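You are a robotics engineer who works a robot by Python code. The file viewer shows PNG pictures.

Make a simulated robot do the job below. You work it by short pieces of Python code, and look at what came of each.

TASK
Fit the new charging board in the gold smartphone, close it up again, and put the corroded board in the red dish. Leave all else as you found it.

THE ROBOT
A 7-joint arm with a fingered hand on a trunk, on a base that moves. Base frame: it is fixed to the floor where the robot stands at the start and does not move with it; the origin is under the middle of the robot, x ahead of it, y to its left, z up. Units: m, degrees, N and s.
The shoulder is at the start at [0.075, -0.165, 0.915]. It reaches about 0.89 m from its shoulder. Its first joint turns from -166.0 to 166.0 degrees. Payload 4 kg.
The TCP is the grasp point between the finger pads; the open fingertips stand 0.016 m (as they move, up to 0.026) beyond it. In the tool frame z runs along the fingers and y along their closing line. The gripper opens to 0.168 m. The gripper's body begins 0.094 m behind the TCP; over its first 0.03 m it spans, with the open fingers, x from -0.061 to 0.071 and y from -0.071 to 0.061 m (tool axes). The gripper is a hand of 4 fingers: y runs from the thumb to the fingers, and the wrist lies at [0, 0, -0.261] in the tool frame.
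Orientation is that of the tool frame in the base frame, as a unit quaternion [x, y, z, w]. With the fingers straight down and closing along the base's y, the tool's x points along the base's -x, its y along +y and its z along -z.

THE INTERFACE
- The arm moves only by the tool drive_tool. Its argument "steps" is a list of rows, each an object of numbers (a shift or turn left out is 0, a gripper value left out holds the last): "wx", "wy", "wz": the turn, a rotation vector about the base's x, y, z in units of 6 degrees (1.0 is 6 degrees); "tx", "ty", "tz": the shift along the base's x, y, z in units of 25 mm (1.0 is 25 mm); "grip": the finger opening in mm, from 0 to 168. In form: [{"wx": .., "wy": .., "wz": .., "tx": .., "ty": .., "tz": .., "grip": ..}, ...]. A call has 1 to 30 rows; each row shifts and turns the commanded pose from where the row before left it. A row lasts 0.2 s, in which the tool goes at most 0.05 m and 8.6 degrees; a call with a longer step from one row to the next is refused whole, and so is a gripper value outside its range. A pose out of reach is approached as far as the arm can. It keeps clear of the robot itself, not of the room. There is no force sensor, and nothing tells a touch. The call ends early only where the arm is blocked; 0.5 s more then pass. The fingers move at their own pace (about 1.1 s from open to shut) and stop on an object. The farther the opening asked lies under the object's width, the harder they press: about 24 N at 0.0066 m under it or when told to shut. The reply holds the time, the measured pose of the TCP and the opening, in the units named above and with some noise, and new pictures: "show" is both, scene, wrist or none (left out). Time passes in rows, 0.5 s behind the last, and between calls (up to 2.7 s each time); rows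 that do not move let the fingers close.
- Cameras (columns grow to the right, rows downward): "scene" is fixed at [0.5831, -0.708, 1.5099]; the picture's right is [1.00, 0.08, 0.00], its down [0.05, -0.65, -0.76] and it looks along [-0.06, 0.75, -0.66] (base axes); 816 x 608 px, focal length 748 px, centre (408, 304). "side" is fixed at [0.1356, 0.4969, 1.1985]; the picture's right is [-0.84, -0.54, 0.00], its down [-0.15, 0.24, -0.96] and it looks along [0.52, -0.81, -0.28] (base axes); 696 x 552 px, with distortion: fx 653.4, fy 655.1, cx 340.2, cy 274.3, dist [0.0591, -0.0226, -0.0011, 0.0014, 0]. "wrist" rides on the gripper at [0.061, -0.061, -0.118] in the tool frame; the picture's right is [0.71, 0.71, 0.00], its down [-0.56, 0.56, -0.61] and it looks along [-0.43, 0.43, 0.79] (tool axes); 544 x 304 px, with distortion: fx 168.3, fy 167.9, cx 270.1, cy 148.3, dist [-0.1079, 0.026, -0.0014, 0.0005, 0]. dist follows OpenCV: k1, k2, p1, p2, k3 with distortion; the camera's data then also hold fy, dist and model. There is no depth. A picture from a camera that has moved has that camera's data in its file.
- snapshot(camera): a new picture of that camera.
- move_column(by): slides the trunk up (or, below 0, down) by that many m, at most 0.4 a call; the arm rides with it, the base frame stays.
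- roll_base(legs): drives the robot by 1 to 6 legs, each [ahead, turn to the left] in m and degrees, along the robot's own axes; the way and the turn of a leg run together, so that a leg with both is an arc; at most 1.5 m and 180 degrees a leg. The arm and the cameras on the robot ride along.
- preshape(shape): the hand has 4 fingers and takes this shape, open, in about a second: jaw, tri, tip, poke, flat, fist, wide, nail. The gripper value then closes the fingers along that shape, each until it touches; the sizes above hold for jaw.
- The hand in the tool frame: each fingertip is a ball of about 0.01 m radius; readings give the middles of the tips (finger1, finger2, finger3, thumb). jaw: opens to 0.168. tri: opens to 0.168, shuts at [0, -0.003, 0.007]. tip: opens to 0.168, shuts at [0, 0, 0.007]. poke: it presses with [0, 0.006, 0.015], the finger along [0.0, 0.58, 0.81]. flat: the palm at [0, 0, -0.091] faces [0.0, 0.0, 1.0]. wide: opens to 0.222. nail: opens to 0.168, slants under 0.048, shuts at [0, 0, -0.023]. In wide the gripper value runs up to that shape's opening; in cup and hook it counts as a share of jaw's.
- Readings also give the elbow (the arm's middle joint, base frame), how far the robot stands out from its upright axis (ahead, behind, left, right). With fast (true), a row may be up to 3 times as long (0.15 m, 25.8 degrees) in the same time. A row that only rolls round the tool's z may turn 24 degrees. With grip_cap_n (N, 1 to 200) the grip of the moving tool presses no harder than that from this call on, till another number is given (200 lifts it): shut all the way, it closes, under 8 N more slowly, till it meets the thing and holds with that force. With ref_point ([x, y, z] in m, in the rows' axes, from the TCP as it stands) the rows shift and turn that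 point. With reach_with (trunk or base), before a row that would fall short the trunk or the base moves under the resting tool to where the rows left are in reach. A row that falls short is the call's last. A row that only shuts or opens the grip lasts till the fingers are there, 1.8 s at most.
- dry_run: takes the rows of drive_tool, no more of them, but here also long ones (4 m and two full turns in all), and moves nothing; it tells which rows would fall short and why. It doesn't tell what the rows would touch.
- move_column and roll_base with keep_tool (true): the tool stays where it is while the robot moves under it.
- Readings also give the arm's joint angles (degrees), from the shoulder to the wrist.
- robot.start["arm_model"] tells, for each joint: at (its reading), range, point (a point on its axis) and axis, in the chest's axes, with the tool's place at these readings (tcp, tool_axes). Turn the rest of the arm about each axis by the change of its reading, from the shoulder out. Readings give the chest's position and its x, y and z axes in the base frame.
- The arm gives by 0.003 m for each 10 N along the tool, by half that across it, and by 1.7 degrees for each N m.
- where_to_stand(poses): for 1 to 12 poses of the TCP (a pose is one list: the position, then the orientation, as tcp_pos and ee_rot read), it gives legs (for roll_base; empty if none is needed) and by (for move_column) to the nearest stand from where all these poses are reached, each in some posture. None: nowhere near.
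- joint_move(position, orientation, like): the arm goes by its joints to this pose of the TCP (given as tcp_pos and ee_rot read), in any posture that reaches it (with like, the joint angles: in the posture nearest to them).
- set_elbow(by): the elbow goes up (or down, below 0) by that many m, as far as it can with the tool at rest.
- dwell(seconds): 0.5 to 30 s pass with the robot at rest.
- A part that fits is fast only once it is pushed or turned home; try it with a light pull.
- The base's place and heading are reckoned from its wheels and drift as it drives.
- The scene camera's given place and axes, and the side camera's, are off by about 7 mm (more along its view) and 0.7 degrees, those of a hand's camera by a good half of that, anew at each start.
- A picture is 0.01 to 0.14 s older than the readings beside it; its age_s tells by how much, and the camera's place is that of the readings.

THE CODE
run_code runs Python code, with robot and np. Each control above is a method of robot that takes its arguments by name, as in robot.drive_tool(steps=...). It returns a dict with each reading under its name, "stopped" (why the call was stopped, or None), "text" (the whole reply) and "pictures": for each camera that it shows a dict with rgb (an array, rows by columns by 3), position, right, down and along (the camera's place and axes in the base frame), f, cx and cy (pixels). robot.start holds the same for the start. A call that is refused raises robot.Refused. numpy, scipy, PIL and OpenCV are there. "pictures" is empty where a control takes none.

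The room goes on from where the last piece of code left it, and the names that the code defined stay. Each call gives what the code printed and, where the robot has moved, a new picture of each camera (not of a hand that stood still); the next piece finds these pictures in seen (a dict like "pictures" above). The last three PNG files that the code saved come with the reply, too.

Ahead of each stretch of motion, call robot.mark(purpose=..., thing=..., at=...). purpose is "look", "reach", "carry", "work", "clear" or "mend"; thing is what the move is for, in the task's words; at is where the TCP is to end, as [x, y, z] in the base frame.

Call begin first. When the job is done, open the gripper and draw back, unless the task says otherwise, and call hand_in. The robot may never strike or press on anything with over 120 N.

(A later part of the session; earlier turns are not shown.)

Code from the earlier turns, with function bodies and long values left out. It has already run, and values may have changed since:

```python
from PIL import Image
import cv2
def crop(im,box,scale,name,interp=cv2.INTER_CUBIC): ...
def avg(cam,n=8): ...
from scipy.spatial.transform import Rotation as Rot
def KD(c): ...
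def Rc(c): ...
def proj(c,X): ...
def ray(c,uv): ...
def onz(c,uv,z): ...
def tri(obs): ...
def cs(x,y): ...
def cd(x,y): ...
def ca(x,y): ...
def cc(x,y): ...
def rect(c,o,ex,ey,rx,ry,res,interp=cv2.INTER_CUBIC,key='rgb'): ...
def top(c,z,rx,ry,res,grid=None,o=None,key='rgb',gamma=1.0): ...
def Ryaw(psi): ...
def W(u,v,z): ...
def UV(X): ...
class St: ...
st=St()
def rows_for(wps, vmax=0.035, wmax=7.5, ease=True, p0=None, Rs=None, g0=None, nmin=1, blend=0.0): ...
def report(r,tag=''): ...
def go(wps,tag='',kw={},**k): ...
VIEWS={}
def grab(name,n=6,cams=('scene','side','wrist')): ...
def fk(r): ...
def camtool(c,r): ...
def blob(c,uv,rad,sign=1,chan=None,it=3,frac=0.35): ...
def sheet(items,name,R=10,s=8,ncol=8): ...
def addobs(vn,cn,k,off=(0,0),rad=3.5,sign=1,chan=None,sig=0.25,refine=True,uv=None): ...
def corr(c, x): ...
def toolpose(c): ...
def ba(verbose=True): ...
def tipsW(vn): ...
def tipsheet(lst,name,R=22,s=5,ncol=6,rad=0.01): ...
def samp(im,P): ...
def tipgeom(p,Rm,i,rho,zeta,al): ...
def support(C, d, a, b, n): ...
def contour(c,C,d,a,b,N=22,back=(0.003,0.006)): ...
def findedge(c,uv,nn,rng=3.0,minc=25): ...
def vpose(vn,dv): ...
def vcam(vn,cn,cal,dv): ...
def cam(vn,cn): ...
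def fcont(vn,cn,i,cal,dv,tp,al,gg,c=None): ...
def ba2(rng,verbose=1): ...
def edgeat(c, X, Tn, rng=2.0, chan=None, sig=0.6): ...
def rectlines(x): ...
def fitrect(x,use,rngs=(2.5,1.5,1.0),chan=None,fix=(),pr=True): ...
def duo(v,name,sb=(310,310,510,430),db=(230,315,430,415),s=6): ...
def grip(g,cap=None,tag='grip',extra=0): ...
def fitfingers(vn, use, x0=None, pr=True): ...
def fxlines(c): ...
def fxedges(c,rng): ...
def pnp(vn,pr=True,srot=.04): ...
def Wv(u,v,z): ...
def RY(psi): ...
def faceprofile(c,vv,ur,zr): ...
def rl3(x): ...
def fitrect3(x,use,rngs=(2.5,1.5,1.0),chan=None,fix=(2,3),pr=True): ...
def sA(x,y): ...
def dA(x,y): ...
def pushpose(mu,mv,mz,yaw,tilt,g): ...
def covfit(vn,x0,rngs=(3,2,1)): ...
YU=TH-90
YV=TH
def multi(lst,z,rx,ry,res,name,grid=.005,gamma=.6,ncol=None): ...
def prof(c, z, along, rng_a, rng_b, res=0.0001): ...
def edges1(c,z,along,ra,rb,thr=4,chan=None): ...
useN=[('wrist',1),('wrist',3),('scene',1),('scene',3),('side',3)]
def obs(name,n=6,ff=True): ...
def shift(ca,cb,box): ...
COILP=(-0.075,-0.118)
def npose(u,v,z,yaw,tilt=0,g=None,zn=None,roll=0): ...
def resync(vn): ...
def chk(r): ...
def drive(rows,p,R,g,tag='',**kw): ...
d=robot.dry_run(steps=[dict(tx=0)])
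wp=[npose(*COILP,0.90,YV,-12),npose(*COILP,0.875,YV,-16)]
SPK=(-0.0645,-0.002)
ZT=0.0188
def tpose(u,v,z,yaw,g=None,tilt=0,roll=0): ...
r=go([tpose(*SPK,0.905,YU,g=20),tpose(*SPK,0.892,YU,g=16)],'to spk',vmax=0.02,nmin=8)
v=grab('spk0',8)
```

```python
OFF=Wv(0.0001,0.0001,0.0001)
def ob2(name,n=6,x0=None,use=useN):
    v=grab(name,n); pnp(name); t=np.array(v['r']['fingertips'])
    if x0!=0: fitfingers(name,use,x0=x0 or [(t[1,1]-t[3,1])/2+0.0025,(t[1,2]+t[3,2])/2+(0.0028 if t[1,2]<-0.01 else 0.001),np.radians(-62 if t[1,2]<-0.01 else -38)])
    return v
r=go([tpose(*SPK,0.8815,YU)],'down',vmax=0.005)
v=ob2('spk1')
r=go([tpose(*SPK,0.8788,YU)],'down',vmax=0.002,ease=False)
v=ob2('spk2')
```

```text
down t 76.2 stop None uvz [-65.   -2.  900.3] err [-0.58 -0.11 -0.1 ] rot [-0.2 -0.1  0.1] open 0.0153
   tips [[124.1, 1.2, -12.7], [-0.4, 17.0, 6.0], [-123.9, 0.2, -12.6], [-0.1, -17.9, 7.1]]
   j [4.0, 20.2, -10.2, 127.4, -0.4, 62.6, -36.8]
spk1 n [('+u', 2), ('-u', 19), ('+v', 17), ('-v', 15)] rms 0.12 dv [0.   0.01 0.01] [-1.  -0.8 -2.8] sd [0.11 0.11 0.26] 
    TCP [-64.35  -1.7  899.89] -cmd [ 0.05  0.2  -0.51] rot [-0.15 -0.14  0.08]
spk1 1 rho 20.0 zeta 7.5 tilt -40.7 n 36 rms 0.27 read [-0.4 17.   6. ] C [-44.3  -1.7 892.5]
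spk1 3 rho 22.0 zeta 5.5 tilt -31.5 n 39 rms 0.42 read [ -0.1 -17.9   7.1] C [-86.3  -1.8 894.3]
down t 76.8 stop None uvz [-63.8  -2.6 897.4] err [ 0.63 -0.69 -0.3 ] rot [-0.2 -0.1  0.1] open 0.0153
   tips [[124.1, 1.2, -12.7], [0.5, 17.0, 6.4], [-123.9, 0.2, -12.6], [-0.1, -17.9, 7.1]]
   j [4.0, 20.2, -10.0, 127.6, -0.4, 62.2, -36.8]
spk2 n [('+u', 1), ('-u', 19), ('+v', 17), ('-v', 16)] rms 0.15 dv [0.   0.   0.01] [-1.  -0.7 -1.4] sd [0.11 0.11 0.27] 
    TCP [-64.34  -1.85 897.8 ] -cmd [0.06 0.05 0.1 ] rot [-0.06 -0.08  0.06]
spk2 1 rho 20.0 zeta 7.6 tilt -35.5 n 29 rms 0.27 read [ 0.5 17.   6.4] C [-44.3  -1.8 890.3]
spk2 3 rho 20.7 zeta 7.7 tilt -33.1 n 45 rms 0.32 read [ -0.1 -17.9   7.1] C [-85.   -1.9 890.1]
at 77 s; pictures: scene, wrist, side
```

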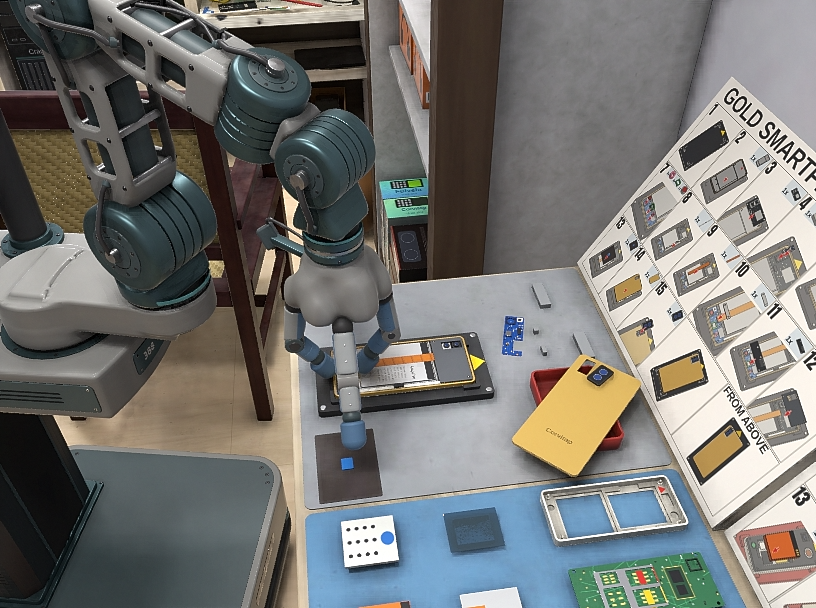

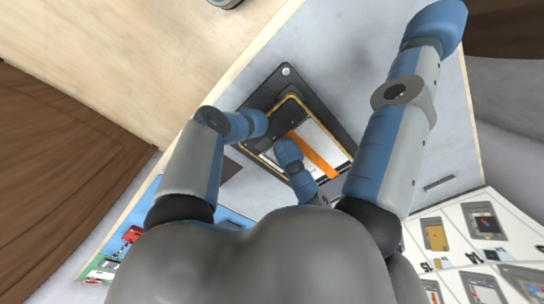

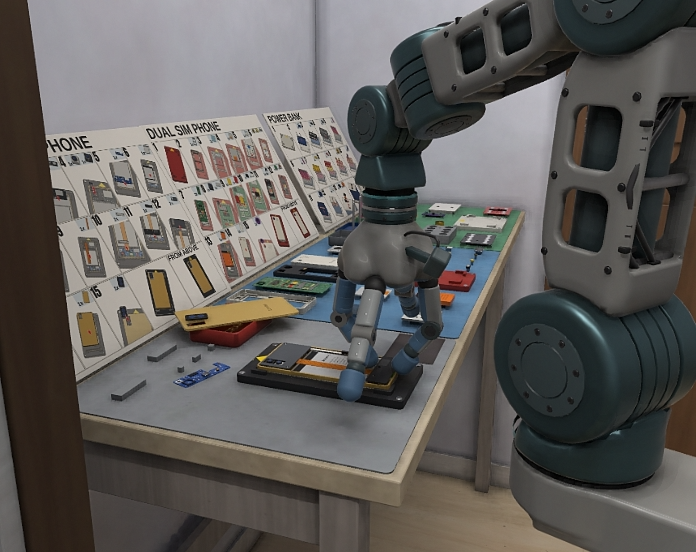

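```python
ZT=0.0186
r=go([(np.r_[st.p[:2],0.8997],)],'up',ease=False)
v=ob2('spk3',x0=0)
r=grip(0,6,extra=1)
v=ob2('spk4')
crop(v['wrist']['rgb'],(215,90,335,180),9,'b.png')
```

```text
up t 77.5 stop None uvz [-63.4  -2.7 900.4] err [ 1.02 -0.78  0.7 ] rot [-0.2 -0.1  0.1] open 0.0153
   tips [[124.1, 1.2, -12.7], [0.5, 17.0, 6.4], [-123.9, 0.2, -12.6], [-0.1, -17.9, 7.1]]
   j [4.0, 20.1, -10.0, 127.3, -0.4, 62.5, -36.7]
spk3 n [('+u', 2), ('-u', 19), ('+v', 17), ('-v', 15)] rms 0.12 dv [-0.    0.01  0.01] [-2.2 -1.8 -0.6] sd [0.11 0.11 0.26] 
    TCP [-63.64  -1.87 899.26] -cmd [ 0.76  0.03 -0.44] rot [-0.04 -0.17  0.11]
grip t 79.0 stop None uvz [-64.6  -1.6 898.5] err [-0.17  0.31 -1.2 ] rot [-0.13 -0.01  0.17] open 0.001
   tips [[111.0, -0.3, -3.1], [0.2, 11.7, 7.6], [-111.0, -0.2, -3.0], [0.7, -11.1, 7.2]]
   j [4.0, 20.1, -10.0, 127.4, -0.2, 62.4, -36.8]
spk4 n [('-u', 22), ('+v', 16), ('-v', 12)] rms 0.14 dv [-0.    0.    0.01] [-0.5 -1.1 -0.1] sd [0.11 0.11 0.29] 
    TCP [-64.71  -1.93 898.32] -cmd [-0.31 -0.03 -1.38] rot [-0.21  0.03  0.02]
spk4 1 rho 14.1 zeta 7.8 tilt -38.8 n 30 rms 0.23 read [ 0.2 11.7  7.6] C [-50.6  -1.9 890.5]
spk4 3 rho 13.6 zeta 7.8 tilt -31.7 n 40 rms 0.21 read [  0.7 -11.1   7.2] C [-78.3  -2.  890.5]
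at 79 s; pictures: scene, wrist, side, b.png
```

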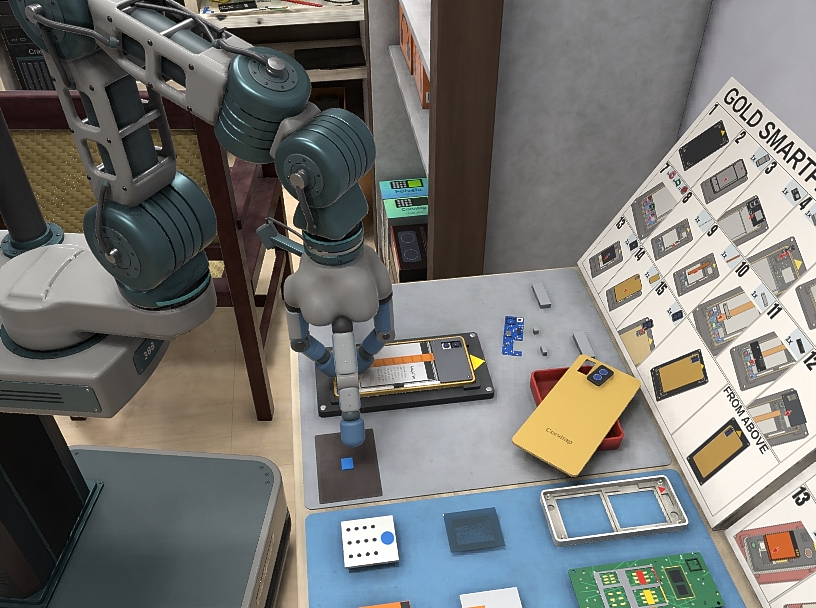

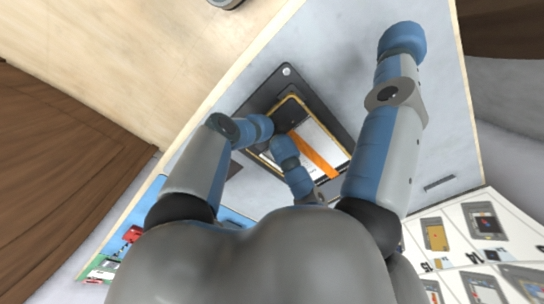

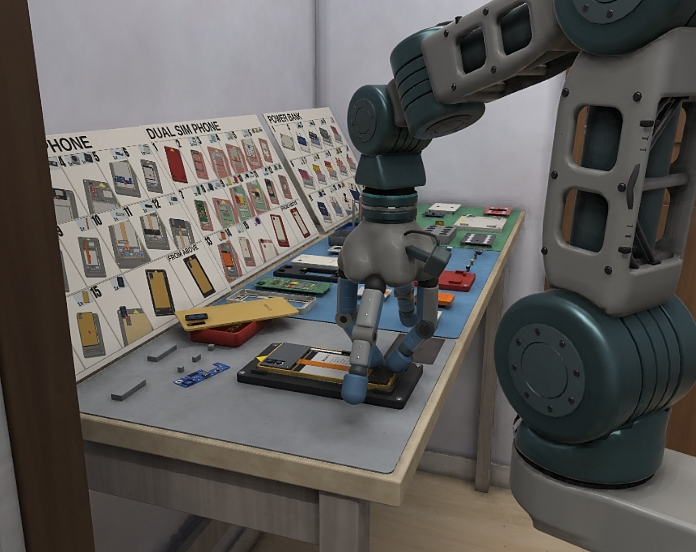

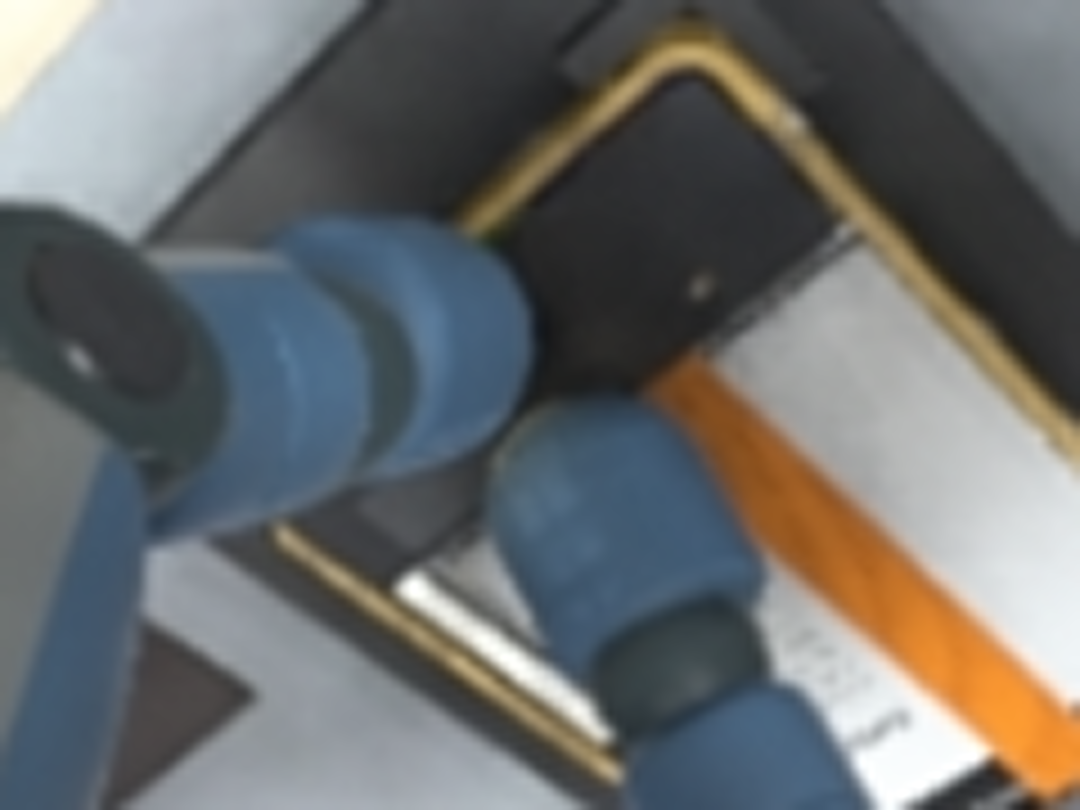

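```python
robot.mark(purpose='work',thing='loudspeaker plate: pull it out of its seat',at=W(*SPK,0.9067).tolist())
SPKCMD=(st.p.copy(),st.R)
r=go([(st.p+[0,0,0.007],)],'pull',vmax=0.0035,ease=False)
v=ob2('spk5',x0=0)
crop(v['wrist']['rgb'],(215,80,335,170),9,'b.png'); duo(v,'a.png',sb=(300,325,420,415),db=(320,335,440,410),s=8)
```

```text
pull t 80.1 stop None uvz [-63.4  -2.4 906.9] err [ 0.99 -0.46  0.2 ] rot [-0.04 -0.08  0.1 ] open 0.0015
   tips [[97.8, 0.1, 4.9], [-0.3, 8.2, 5.1], [-97.3, 0.0, 4.6], [0.0, -7.6, 6.8]]
   j [4.1, 20.1, -10.7, 126.4, -0.4, 64.0, -36.7]
spk5 n [('+u', 6), ('-u', 24), ('+v', 15), ('-v', 10)] rms 0.16 dv [ 0.   -0.    0.01] [ 0.  -0.7 -1. ] sd [0.1  0.11 0.27] 
    TCP [-63.95  -1.81 907.08] -cmd [0.45 0.09 0.38] rot [-0.22 -0.05  0.14]
at 80 s; pictures: scene, wrist, side, b.png, a.png
```

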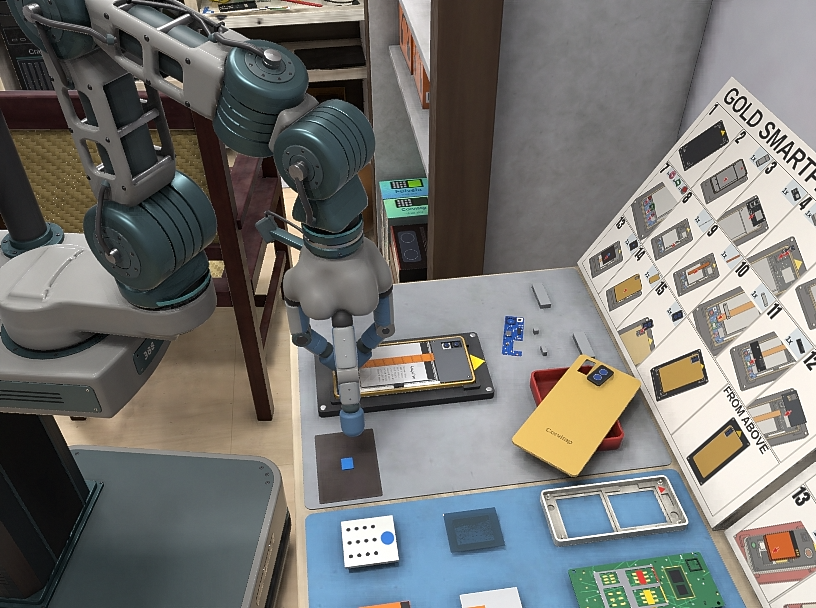

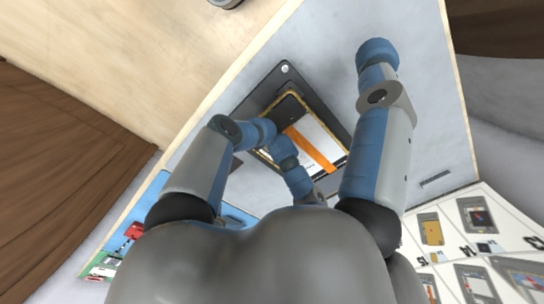

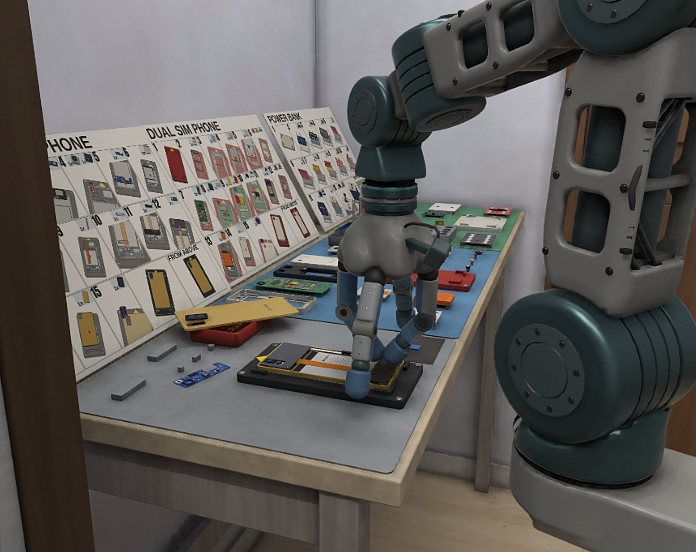

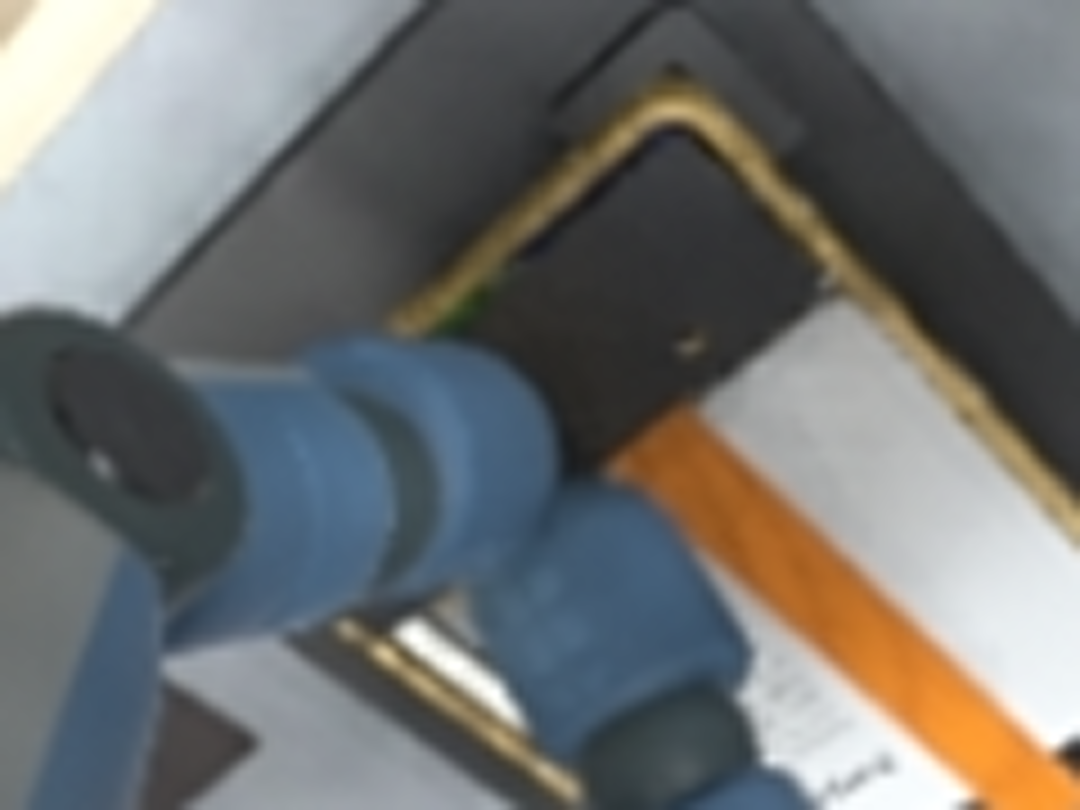

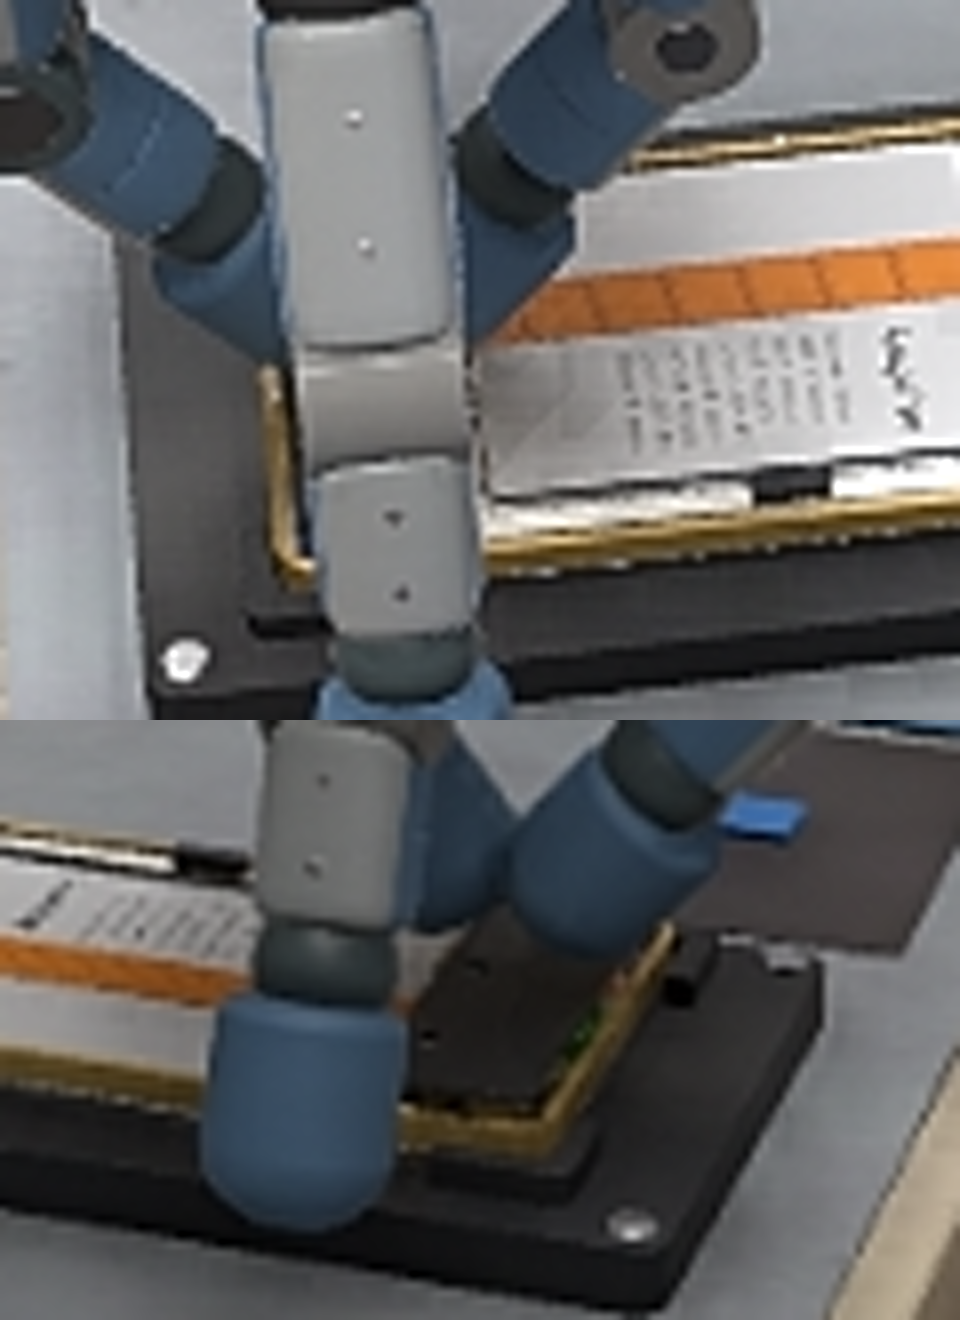

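```python
multi([('spk3','wrist'),('spk4','wrist'),('spk5','wrist'),('spk3','side'),('spk4','side'),('spk5','side')],0.8815,(-.086,-.044),(-.012,.044),.0001,'a.png',ncol=3)
for vn in ('spk3','spk4','spk5'):
    print(vn,'u-edges',[(float(a),b) for a,b in edges1(cam(vn,'wrist'),0.8815,'v',(.022,.031),(-.084,-.046))],'v-edges',[(float(a),b) for a,b in edges1(cam(vn,'wrist'),0.8815,'u',(-.072,-.058),(.028,.044))])
```

```text
spk3 u-edges [(-80.4, 48), (-78.3, -59), (-76.7, 13), (-53.3, 22), (-50.7, 38)] v-edges [(34.4, -5), (36.0, 60), (39.1, -52), (41.0, 5)]
spk4 u-edges [(-80.5, 49), (-78.3, -61), (-76.7, 9), (-53.4, 23), (-50.8, 42)] v-edges [(34.5, -6), (36.1, 58), (39.1, -54), (41.0, 5)]
spk5 u-edges [(-80.4, 31), (-78.0, -52), (-76.2, 20), (-50.8, 54), (-47.1, 5)] v-edges [(34.5, -5), (36.1, 51), (38.9, -39), (40.9, 4)]
at 80 s; pictures: a.png
```

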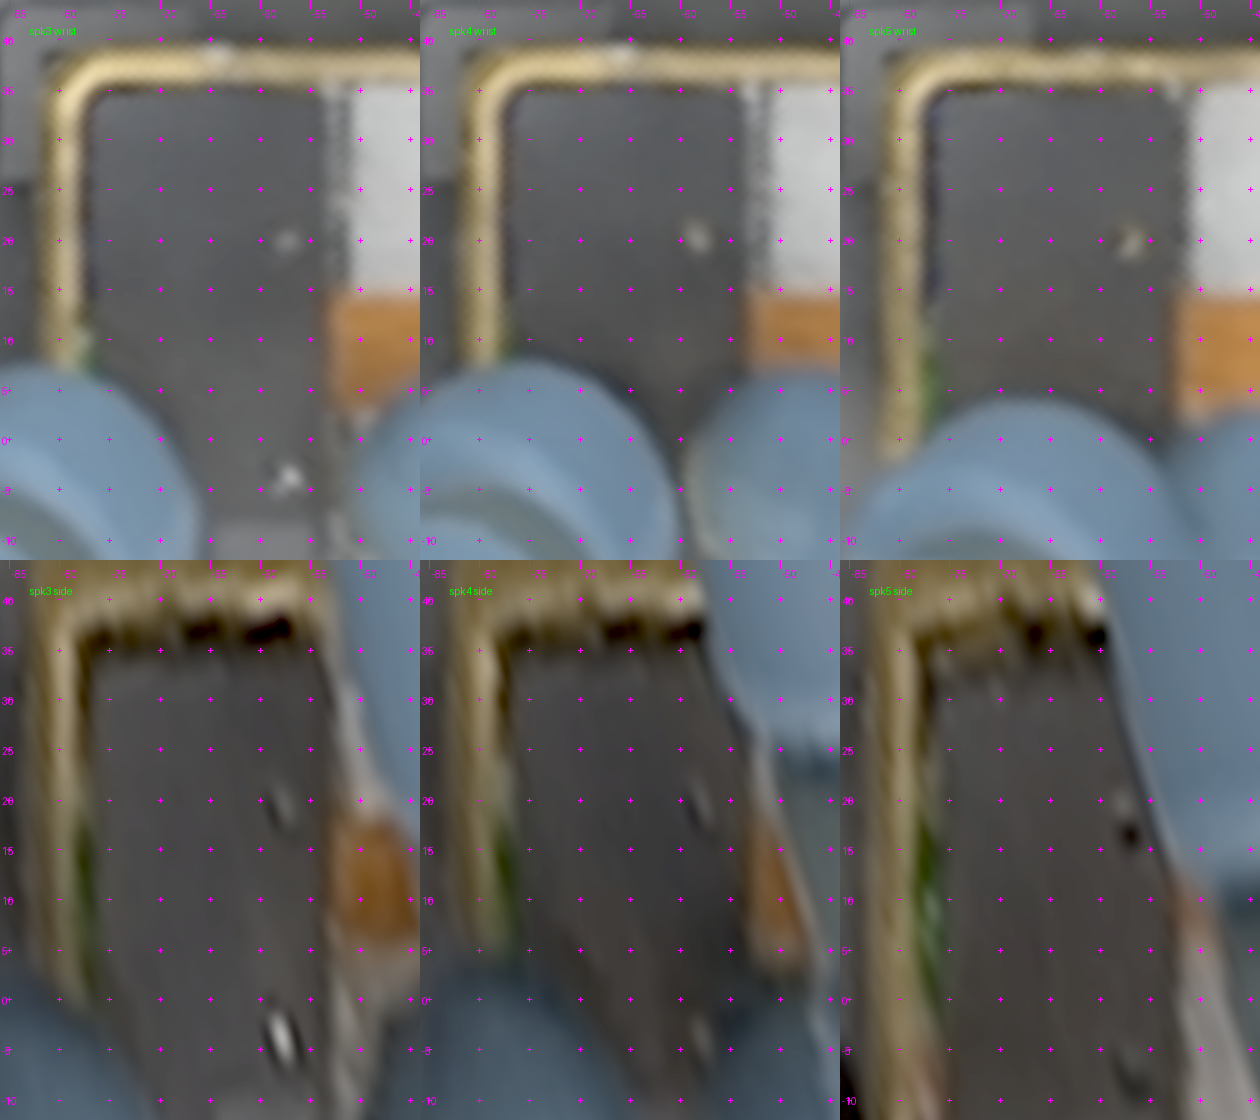

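```python
robot.mark(purpose='mend',thing='loudspeaker plate: pinch it anew under its edges',at=W(*SPK,0.8996).tolist())
r=grip(14,200)
r=go([(np.r_[SPKCMD[0][:2],0.8998],)],'down',vmax=0.004,ease=False)
v=ob2('spk6',x0=0)
r=grip(0,6,extra=1)
v=ob2('spk7',x0=0)
multi([('spk6','wrist'),('spk7','wrist'),('spk6','side'),('spk7','side')],0.8815,(-.086,-.044),(-.012,.044),.00012,'a.png')
```

```text
grip t 81.2 stop None uvz [-63.7  -2.3 906.7] err [ 0.69 -0.4  -0.  ] rot [-0.04 -0.08  0.1 ] open 0.0142
   tips [[124.4, -0.6, -12.1], [-0.1, 16.2, 6.7], [-123.3, 0.9, -11.6], [-0.4, -16.2, 6.7]]
   j [4.1, 20.1, -10.7, 126.4, -0.4, 64.0, -36.7]
down t 81.9 stop None uvz [-63.8  -3.2 900.7] err [ 0.59 -1.3   0.9 ] rot [-0.04 -0.08  0.1 ] open 0.0143
   tips [[124.4, -0.6, -12.1], [-0.1, 16.2, 6.7], [-123.5, 0.1, -13.4], [-0.4, -16.2, 6.7]]
   j [4.1, 20.1, -10.1, 127.3, -0.4, 62.5, -36.8]
spk6 n [('+u', 2), ('-u', 19), ('+v', 17), ('-v', 13)] rms 0.09 dv [0.   0.   0.01] [-1.3  0.7 -0.3] sd [0.11 0.1  0.26] 
    TCP [-64.19  -2.39 899.18] -cmd [ 0.21 -0.49 -0.62] rot [-0.15 -0.12  0.11]
grip t 83.4 stop None uvz [-63.9  -3.2 900.9] err [ 0.49 -1.28  1.1 ] rot [-0.04 -0.08  0.1 ] open 0.004
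   tips [[110.0, -0.3, -2.6], [0.3, 11.7, 6.2], [-109.7, -0.4, -2.1], [0.1, -12.6, 7.1]]
   j [4.1, 20.1, -10.1, 127.3, -0.4, 62.6, -36.8]
spk7 n [('+u', 2), ('-u', 22), ('+v', 16), ('-v', 12)] rms 0.12 dv [0.   0.   0.01] [-1.2  0.8 -0.3] sd [0.1  0.1  0.27] 
    TCP [-64.27  -2.27 899.37] -cmd [ 0.13 -0.37 -0.43] rot [-0.16 -0.13  0.12]
at 83 s; pictures: scene, wrist, side, a.png
```

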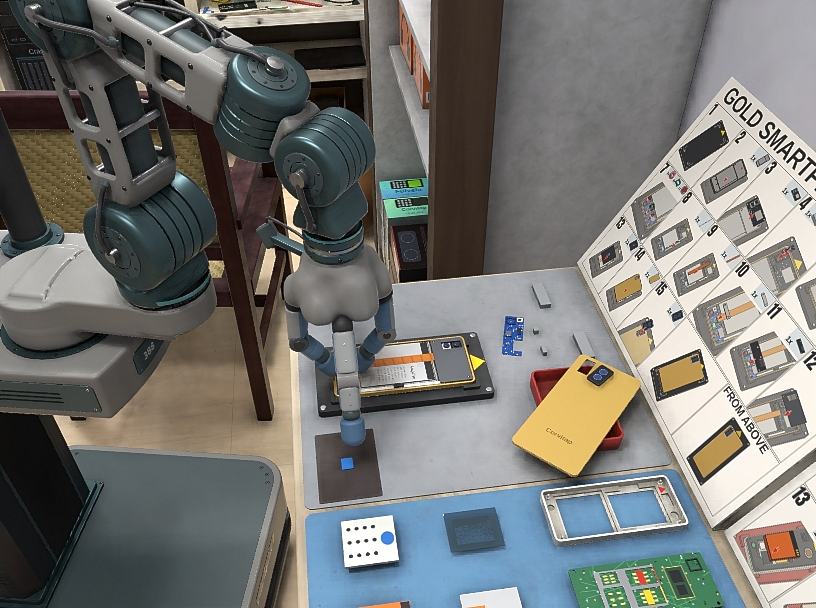

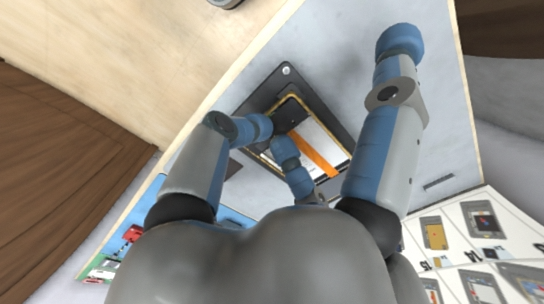

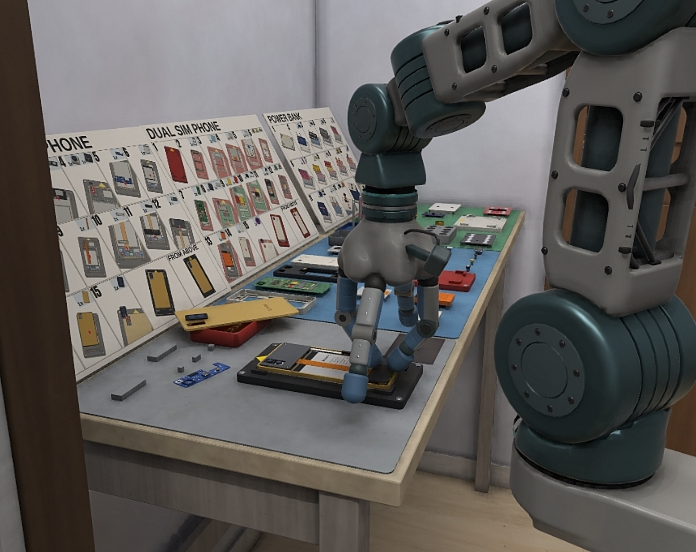

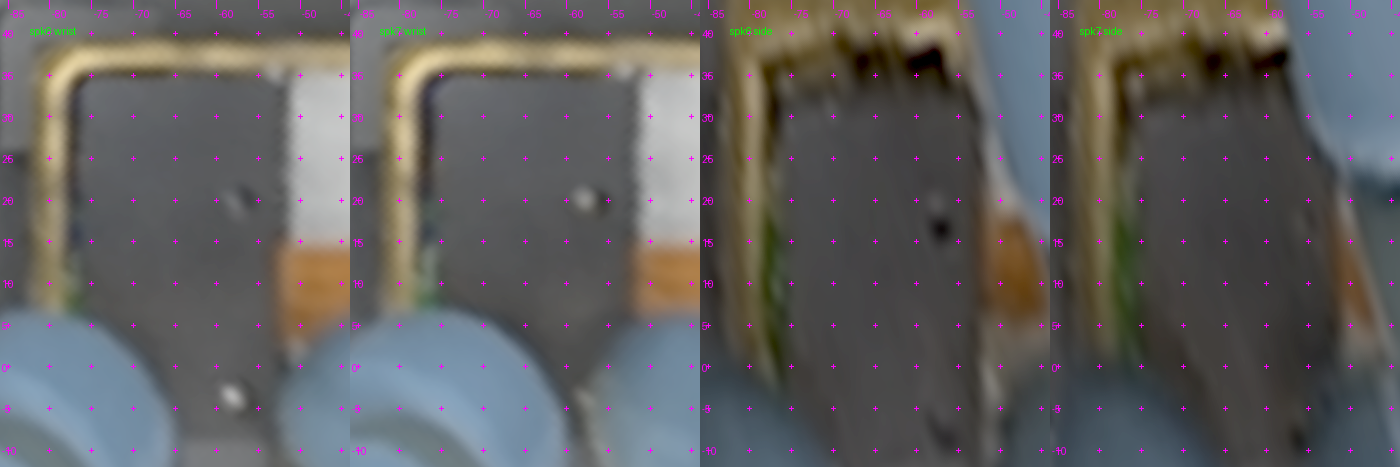

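```python
robot.mark(purpose='carry',thing='loudspeaker plate',at=W(*SPK,0.906).tolist())
r=go([(st.p+[0,0,0.006],)],'lift',vmax=0.002,ease=False)
v=ob2('spk8',x0=0)
crop(v['wrist']['rgb'],(215,80,335,170),8,'b.png'); duo(v,'a.png',sb=(300,335,420,405),db=(320,340,440,405),s=8)
```

```text
lift t 84.7 stop None uvz [-64.3  -1.3 906.2] err [0.09 0.56 0.4 ] rot [-0.04 -0.08  0.1 ] open 0.004
   tips [[98.8, -0.2, 4.9], [0.3, 11.7, 6.2], [-96.4, -0.3, 5.1], [0.1, -12.6, 7.1]]
   j [4.1, 20.1, -10.6, 126.5, -0.4, 63.8, -36.7]
spk8 n [('+u', 6), ('-u', 23), ('+v', 15), ('-v', 11)] rms 0.13 dv [0. 0. 0.] [-1.2 -1.9 -1.4] sd [0.11 0.11 0.25] 
    TCP [-64.28  -1.94 905.88] -cmd [ 0.12 -0.04  0.08] rot [-0.25 -0.18  0.1 ]
at 85 s; pictures: scene, wrist, side, b.png, a.png
```

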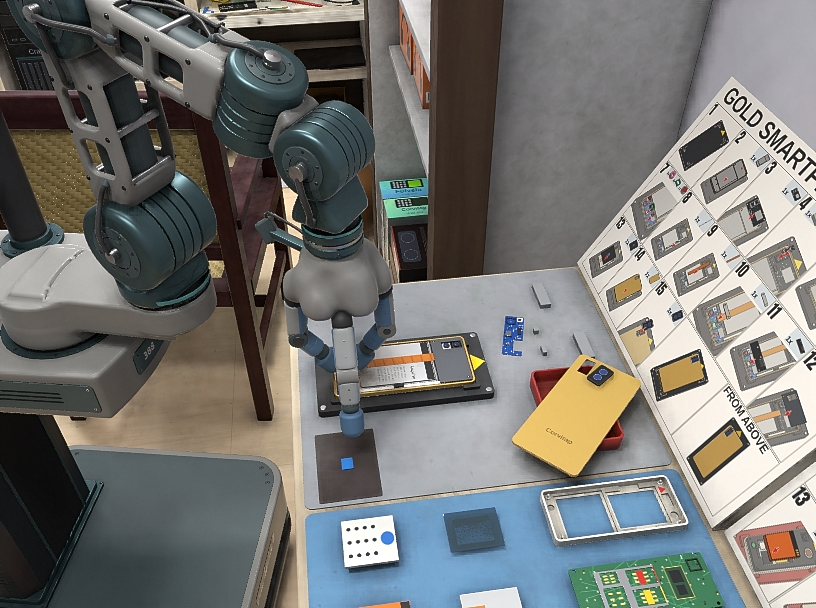

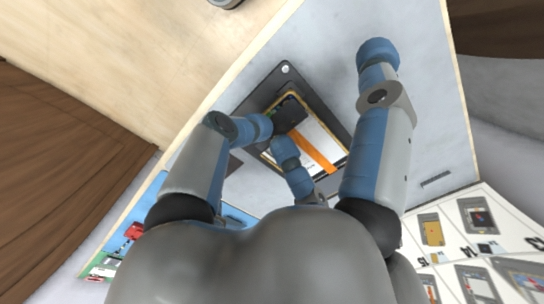

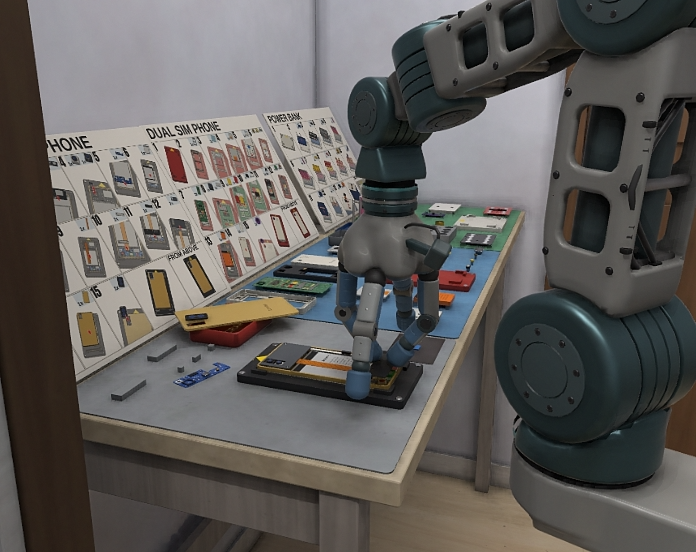

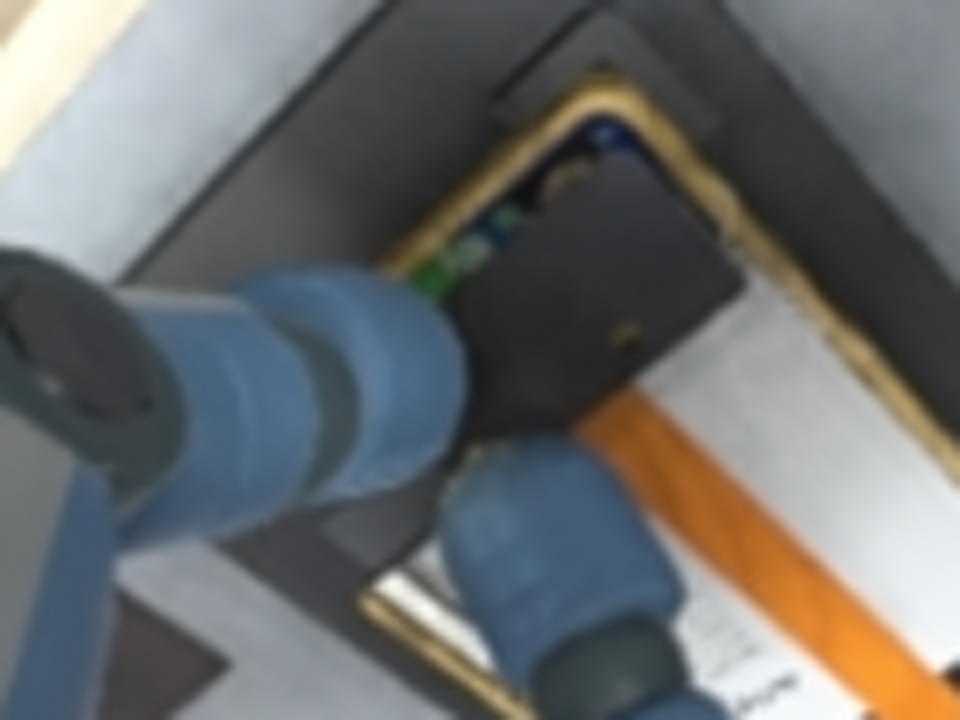

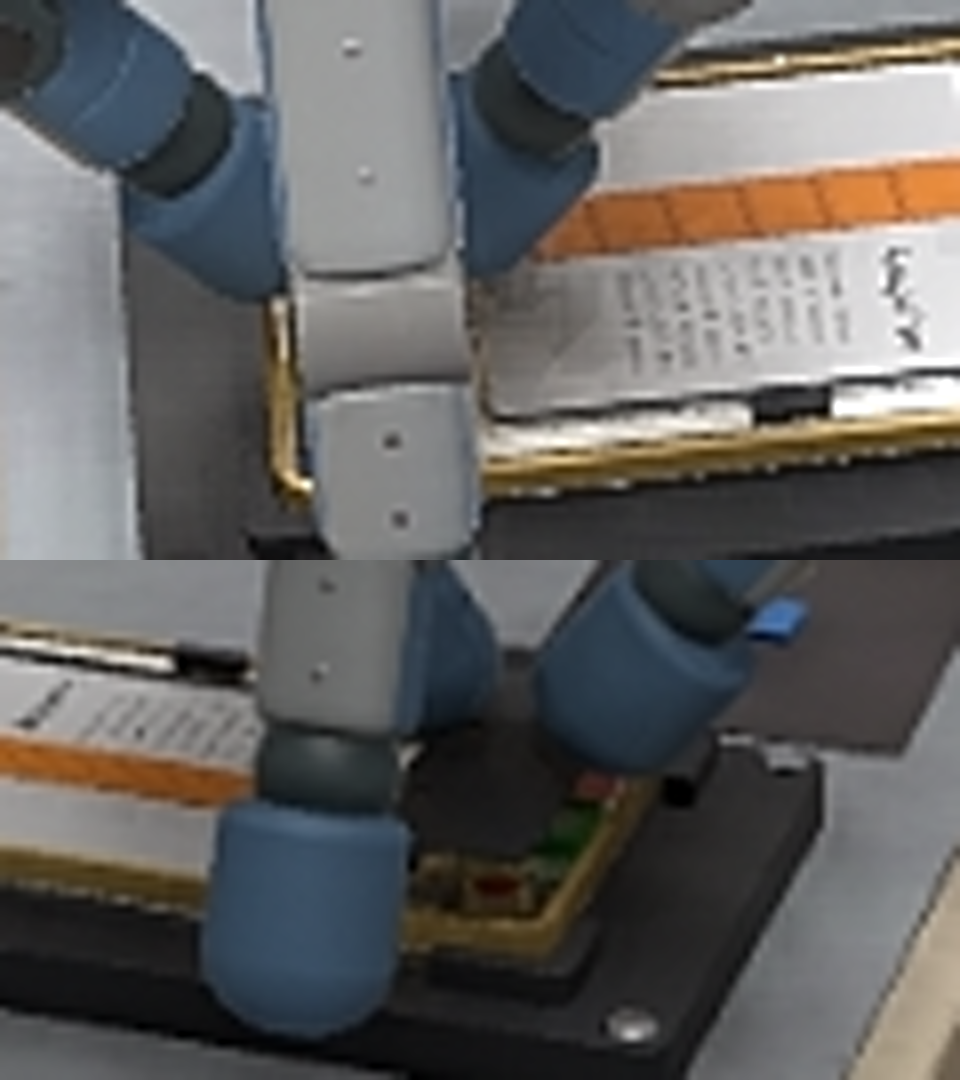

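```python
SPKP=(0.002,-0.085)
robot.mark(purpose='carry',thing='loudspeaker plate, to the mat',at=W(*SPKP,0.884).tolist())
r=go([tpose(SPK[0],SPK[1],0.90,YU),tpose(-0.05,-0.02,0.905,YU+15),tpose(SPKP[0],SPKP[1],0.90,YV),tpose(*SPKP,0.875,YV)],'carry',vmax=0.02,wmax=8)
v=ob2('spk9',8,x0=0)
crop(v['wrist']['rgb'],(200,80,340,180),8,'b.png'); crop(v['scene']['rgb'],(360,400,480,470),9,'a.png')
```

```text
carry t 88.4 stop None uvz [  3.4 -86.4 894.2] err [ 1.27 -1.5   0.5 ] rot [-0.09 -0.42 -0.3 ] open 0.004
   tips [[98.8, -0.2, 4.9], [0.3, 11.7, 6.2], [-96.4, -0.3, 5.1], [0.1, -12.6, 7.1]]
   j [22.3, -2.2, 9.9, 106.0, -0.3, 63.6, -122.4]
spk9 n [('+u', 12), ('-u', 3), ('+v', 2), ('-v', 12)] rms 0.18 dv [ 0.   -0.    0.01] [-1.2 -1.5  1. ] sd [0.23 0.25 0.27] 
    TCP [  1.36 -86.   894.21] -cmd [-0.74 -1.1   0.51] rot [-0.17 -0.29 -0.36]
at 88 s; pictures: scene, wrist, side, b.png, a.png
```

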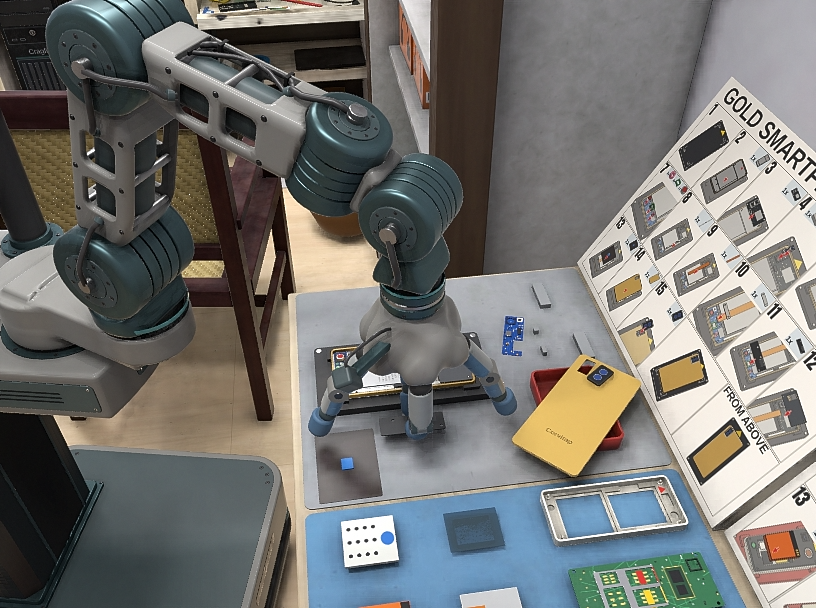

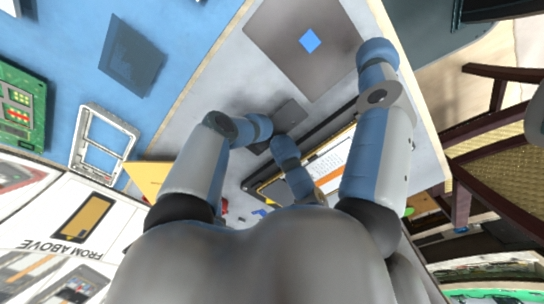

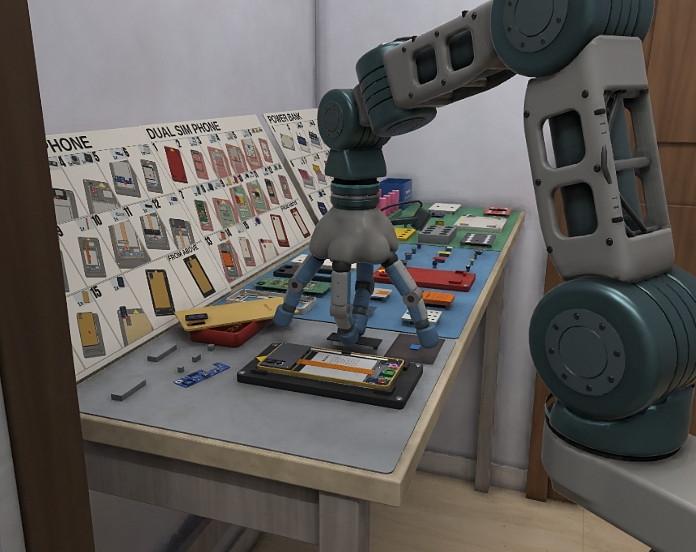

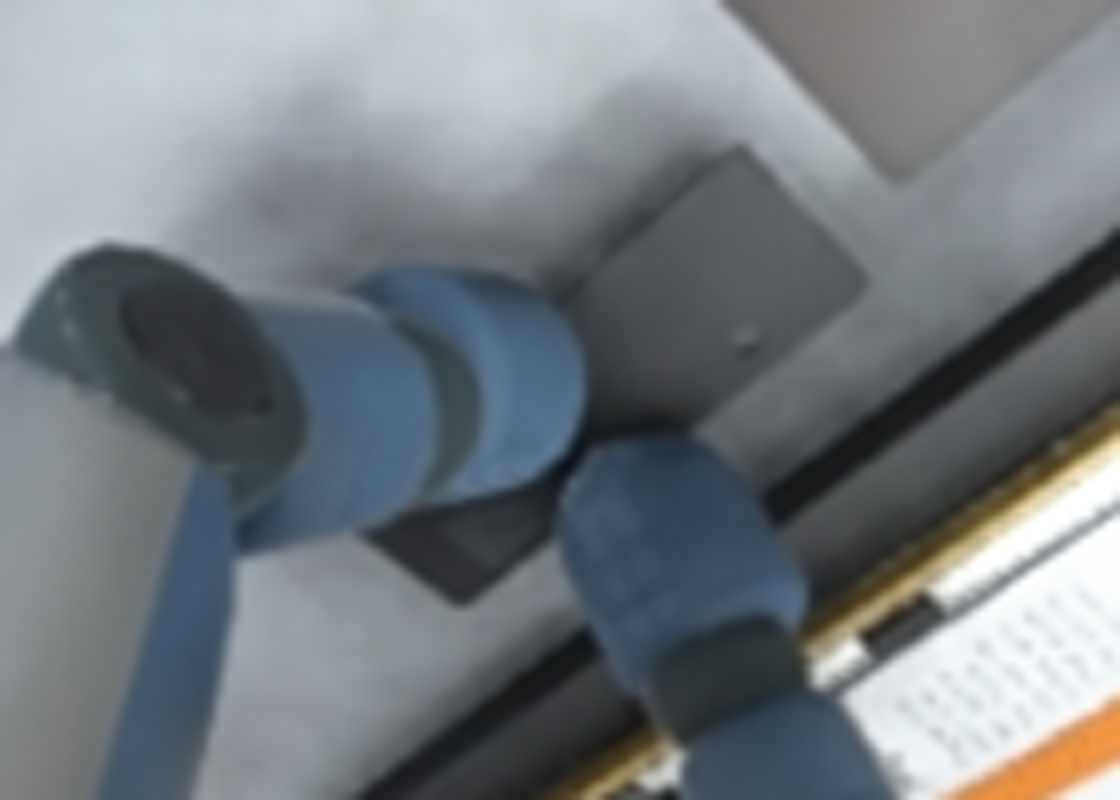

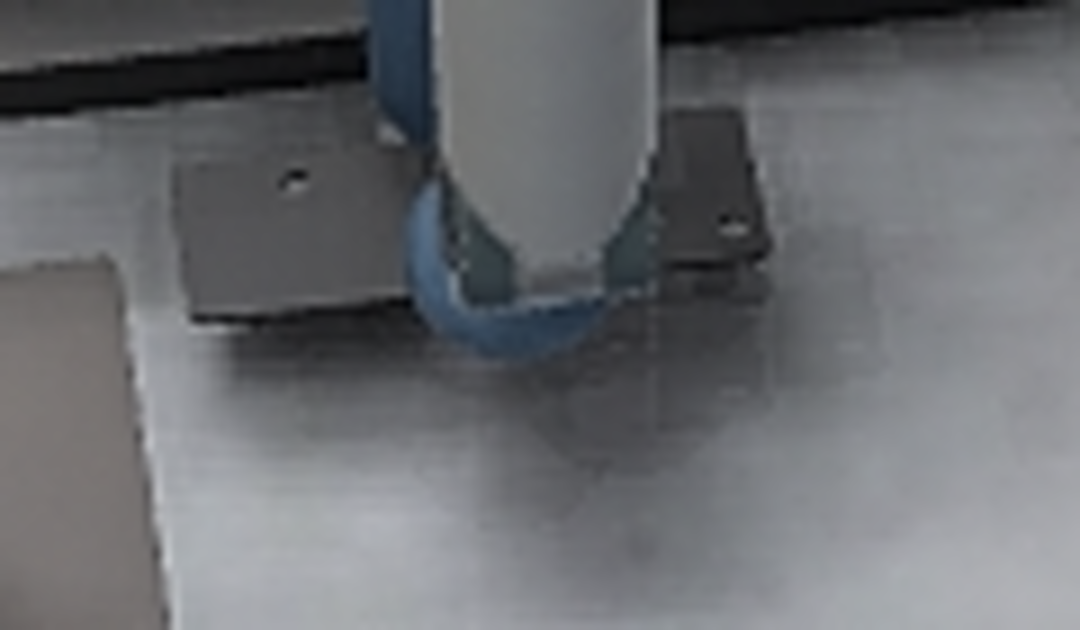

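```python
r=go([tpose(*SPKP,0.8635,YV)],'set',vmax=0.004)
v=ob2('spk10',6,x0=0)
r=grip(3.05,extra=3)
v=ob2('spk11',6,x0=0)
Image.fromarray(np.hstack([cv2.resize(VIEWS[k]['scene']['rgb'][410:455,370:455],None,fx=8,fy=8,interpolation=cv2.INTER_CUBIC) for k in ('spk10','spk11')])).save('a.png')
```

```text
set t 89.6 stop None uvz [  3.6 -85.9 883.5] err [ 1.48 -1.03  1.3 ] rot [-0.09 -0.42 -0.3 ] open 0.0038
   tips [[98.8, -0.2, 4.9], [-0.3, 8.2, 4.6], [-96.4, -0.3, 5.1], [-0.5, -7.4, 5.2]]
   j [22.3, -2.2, 10.7, 107.2, -0.3, 61.6, -122.3]
spk10 n [('+u', 11), ('-u', 7), ('-v', 12)] rms 0.16 dv [-0.  0. -0.] [-0.  -1.1 -1.2] sd [0.15 0.21 0.2 ] 
    TCP [  2.35 -85.17 882.89] -cmd [ 0.25 -0.27  0.69] rot [-0.16 -0.44 -0.34]
grip t 90.6 stop None uvz [  3.6 -85.9 883.5] err [ 1.48 -1.03  1.3 ] rot [-0.09 -0.42 -0.3 ] open 0.0038
   tips [[98.8, -0.2, 4.9], [-0.3, 8.2, 4.6], [-96.4, -0.3, 5.1], [-0.5, -7.4, 5.2]]
   j [22.3, -2.2, 10.6, 107.3, -0.4, 61.5, -122.3]
spk11 n [('+u', 11), ('-u', 7), ('-v', 12)] rms 0.17 dv [-0.  0. -0.] [-0.1 -1.1 -1.1] sd [0.16 0.21 0.2 ] 
    TCP [  2.3  -85.15 882.87] -cmd [ 0.2  -0.25  0.67] rot [-0.15 -0.48 -0.34]
at 91 s; pictures: scene, wrist, side, a.png
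```

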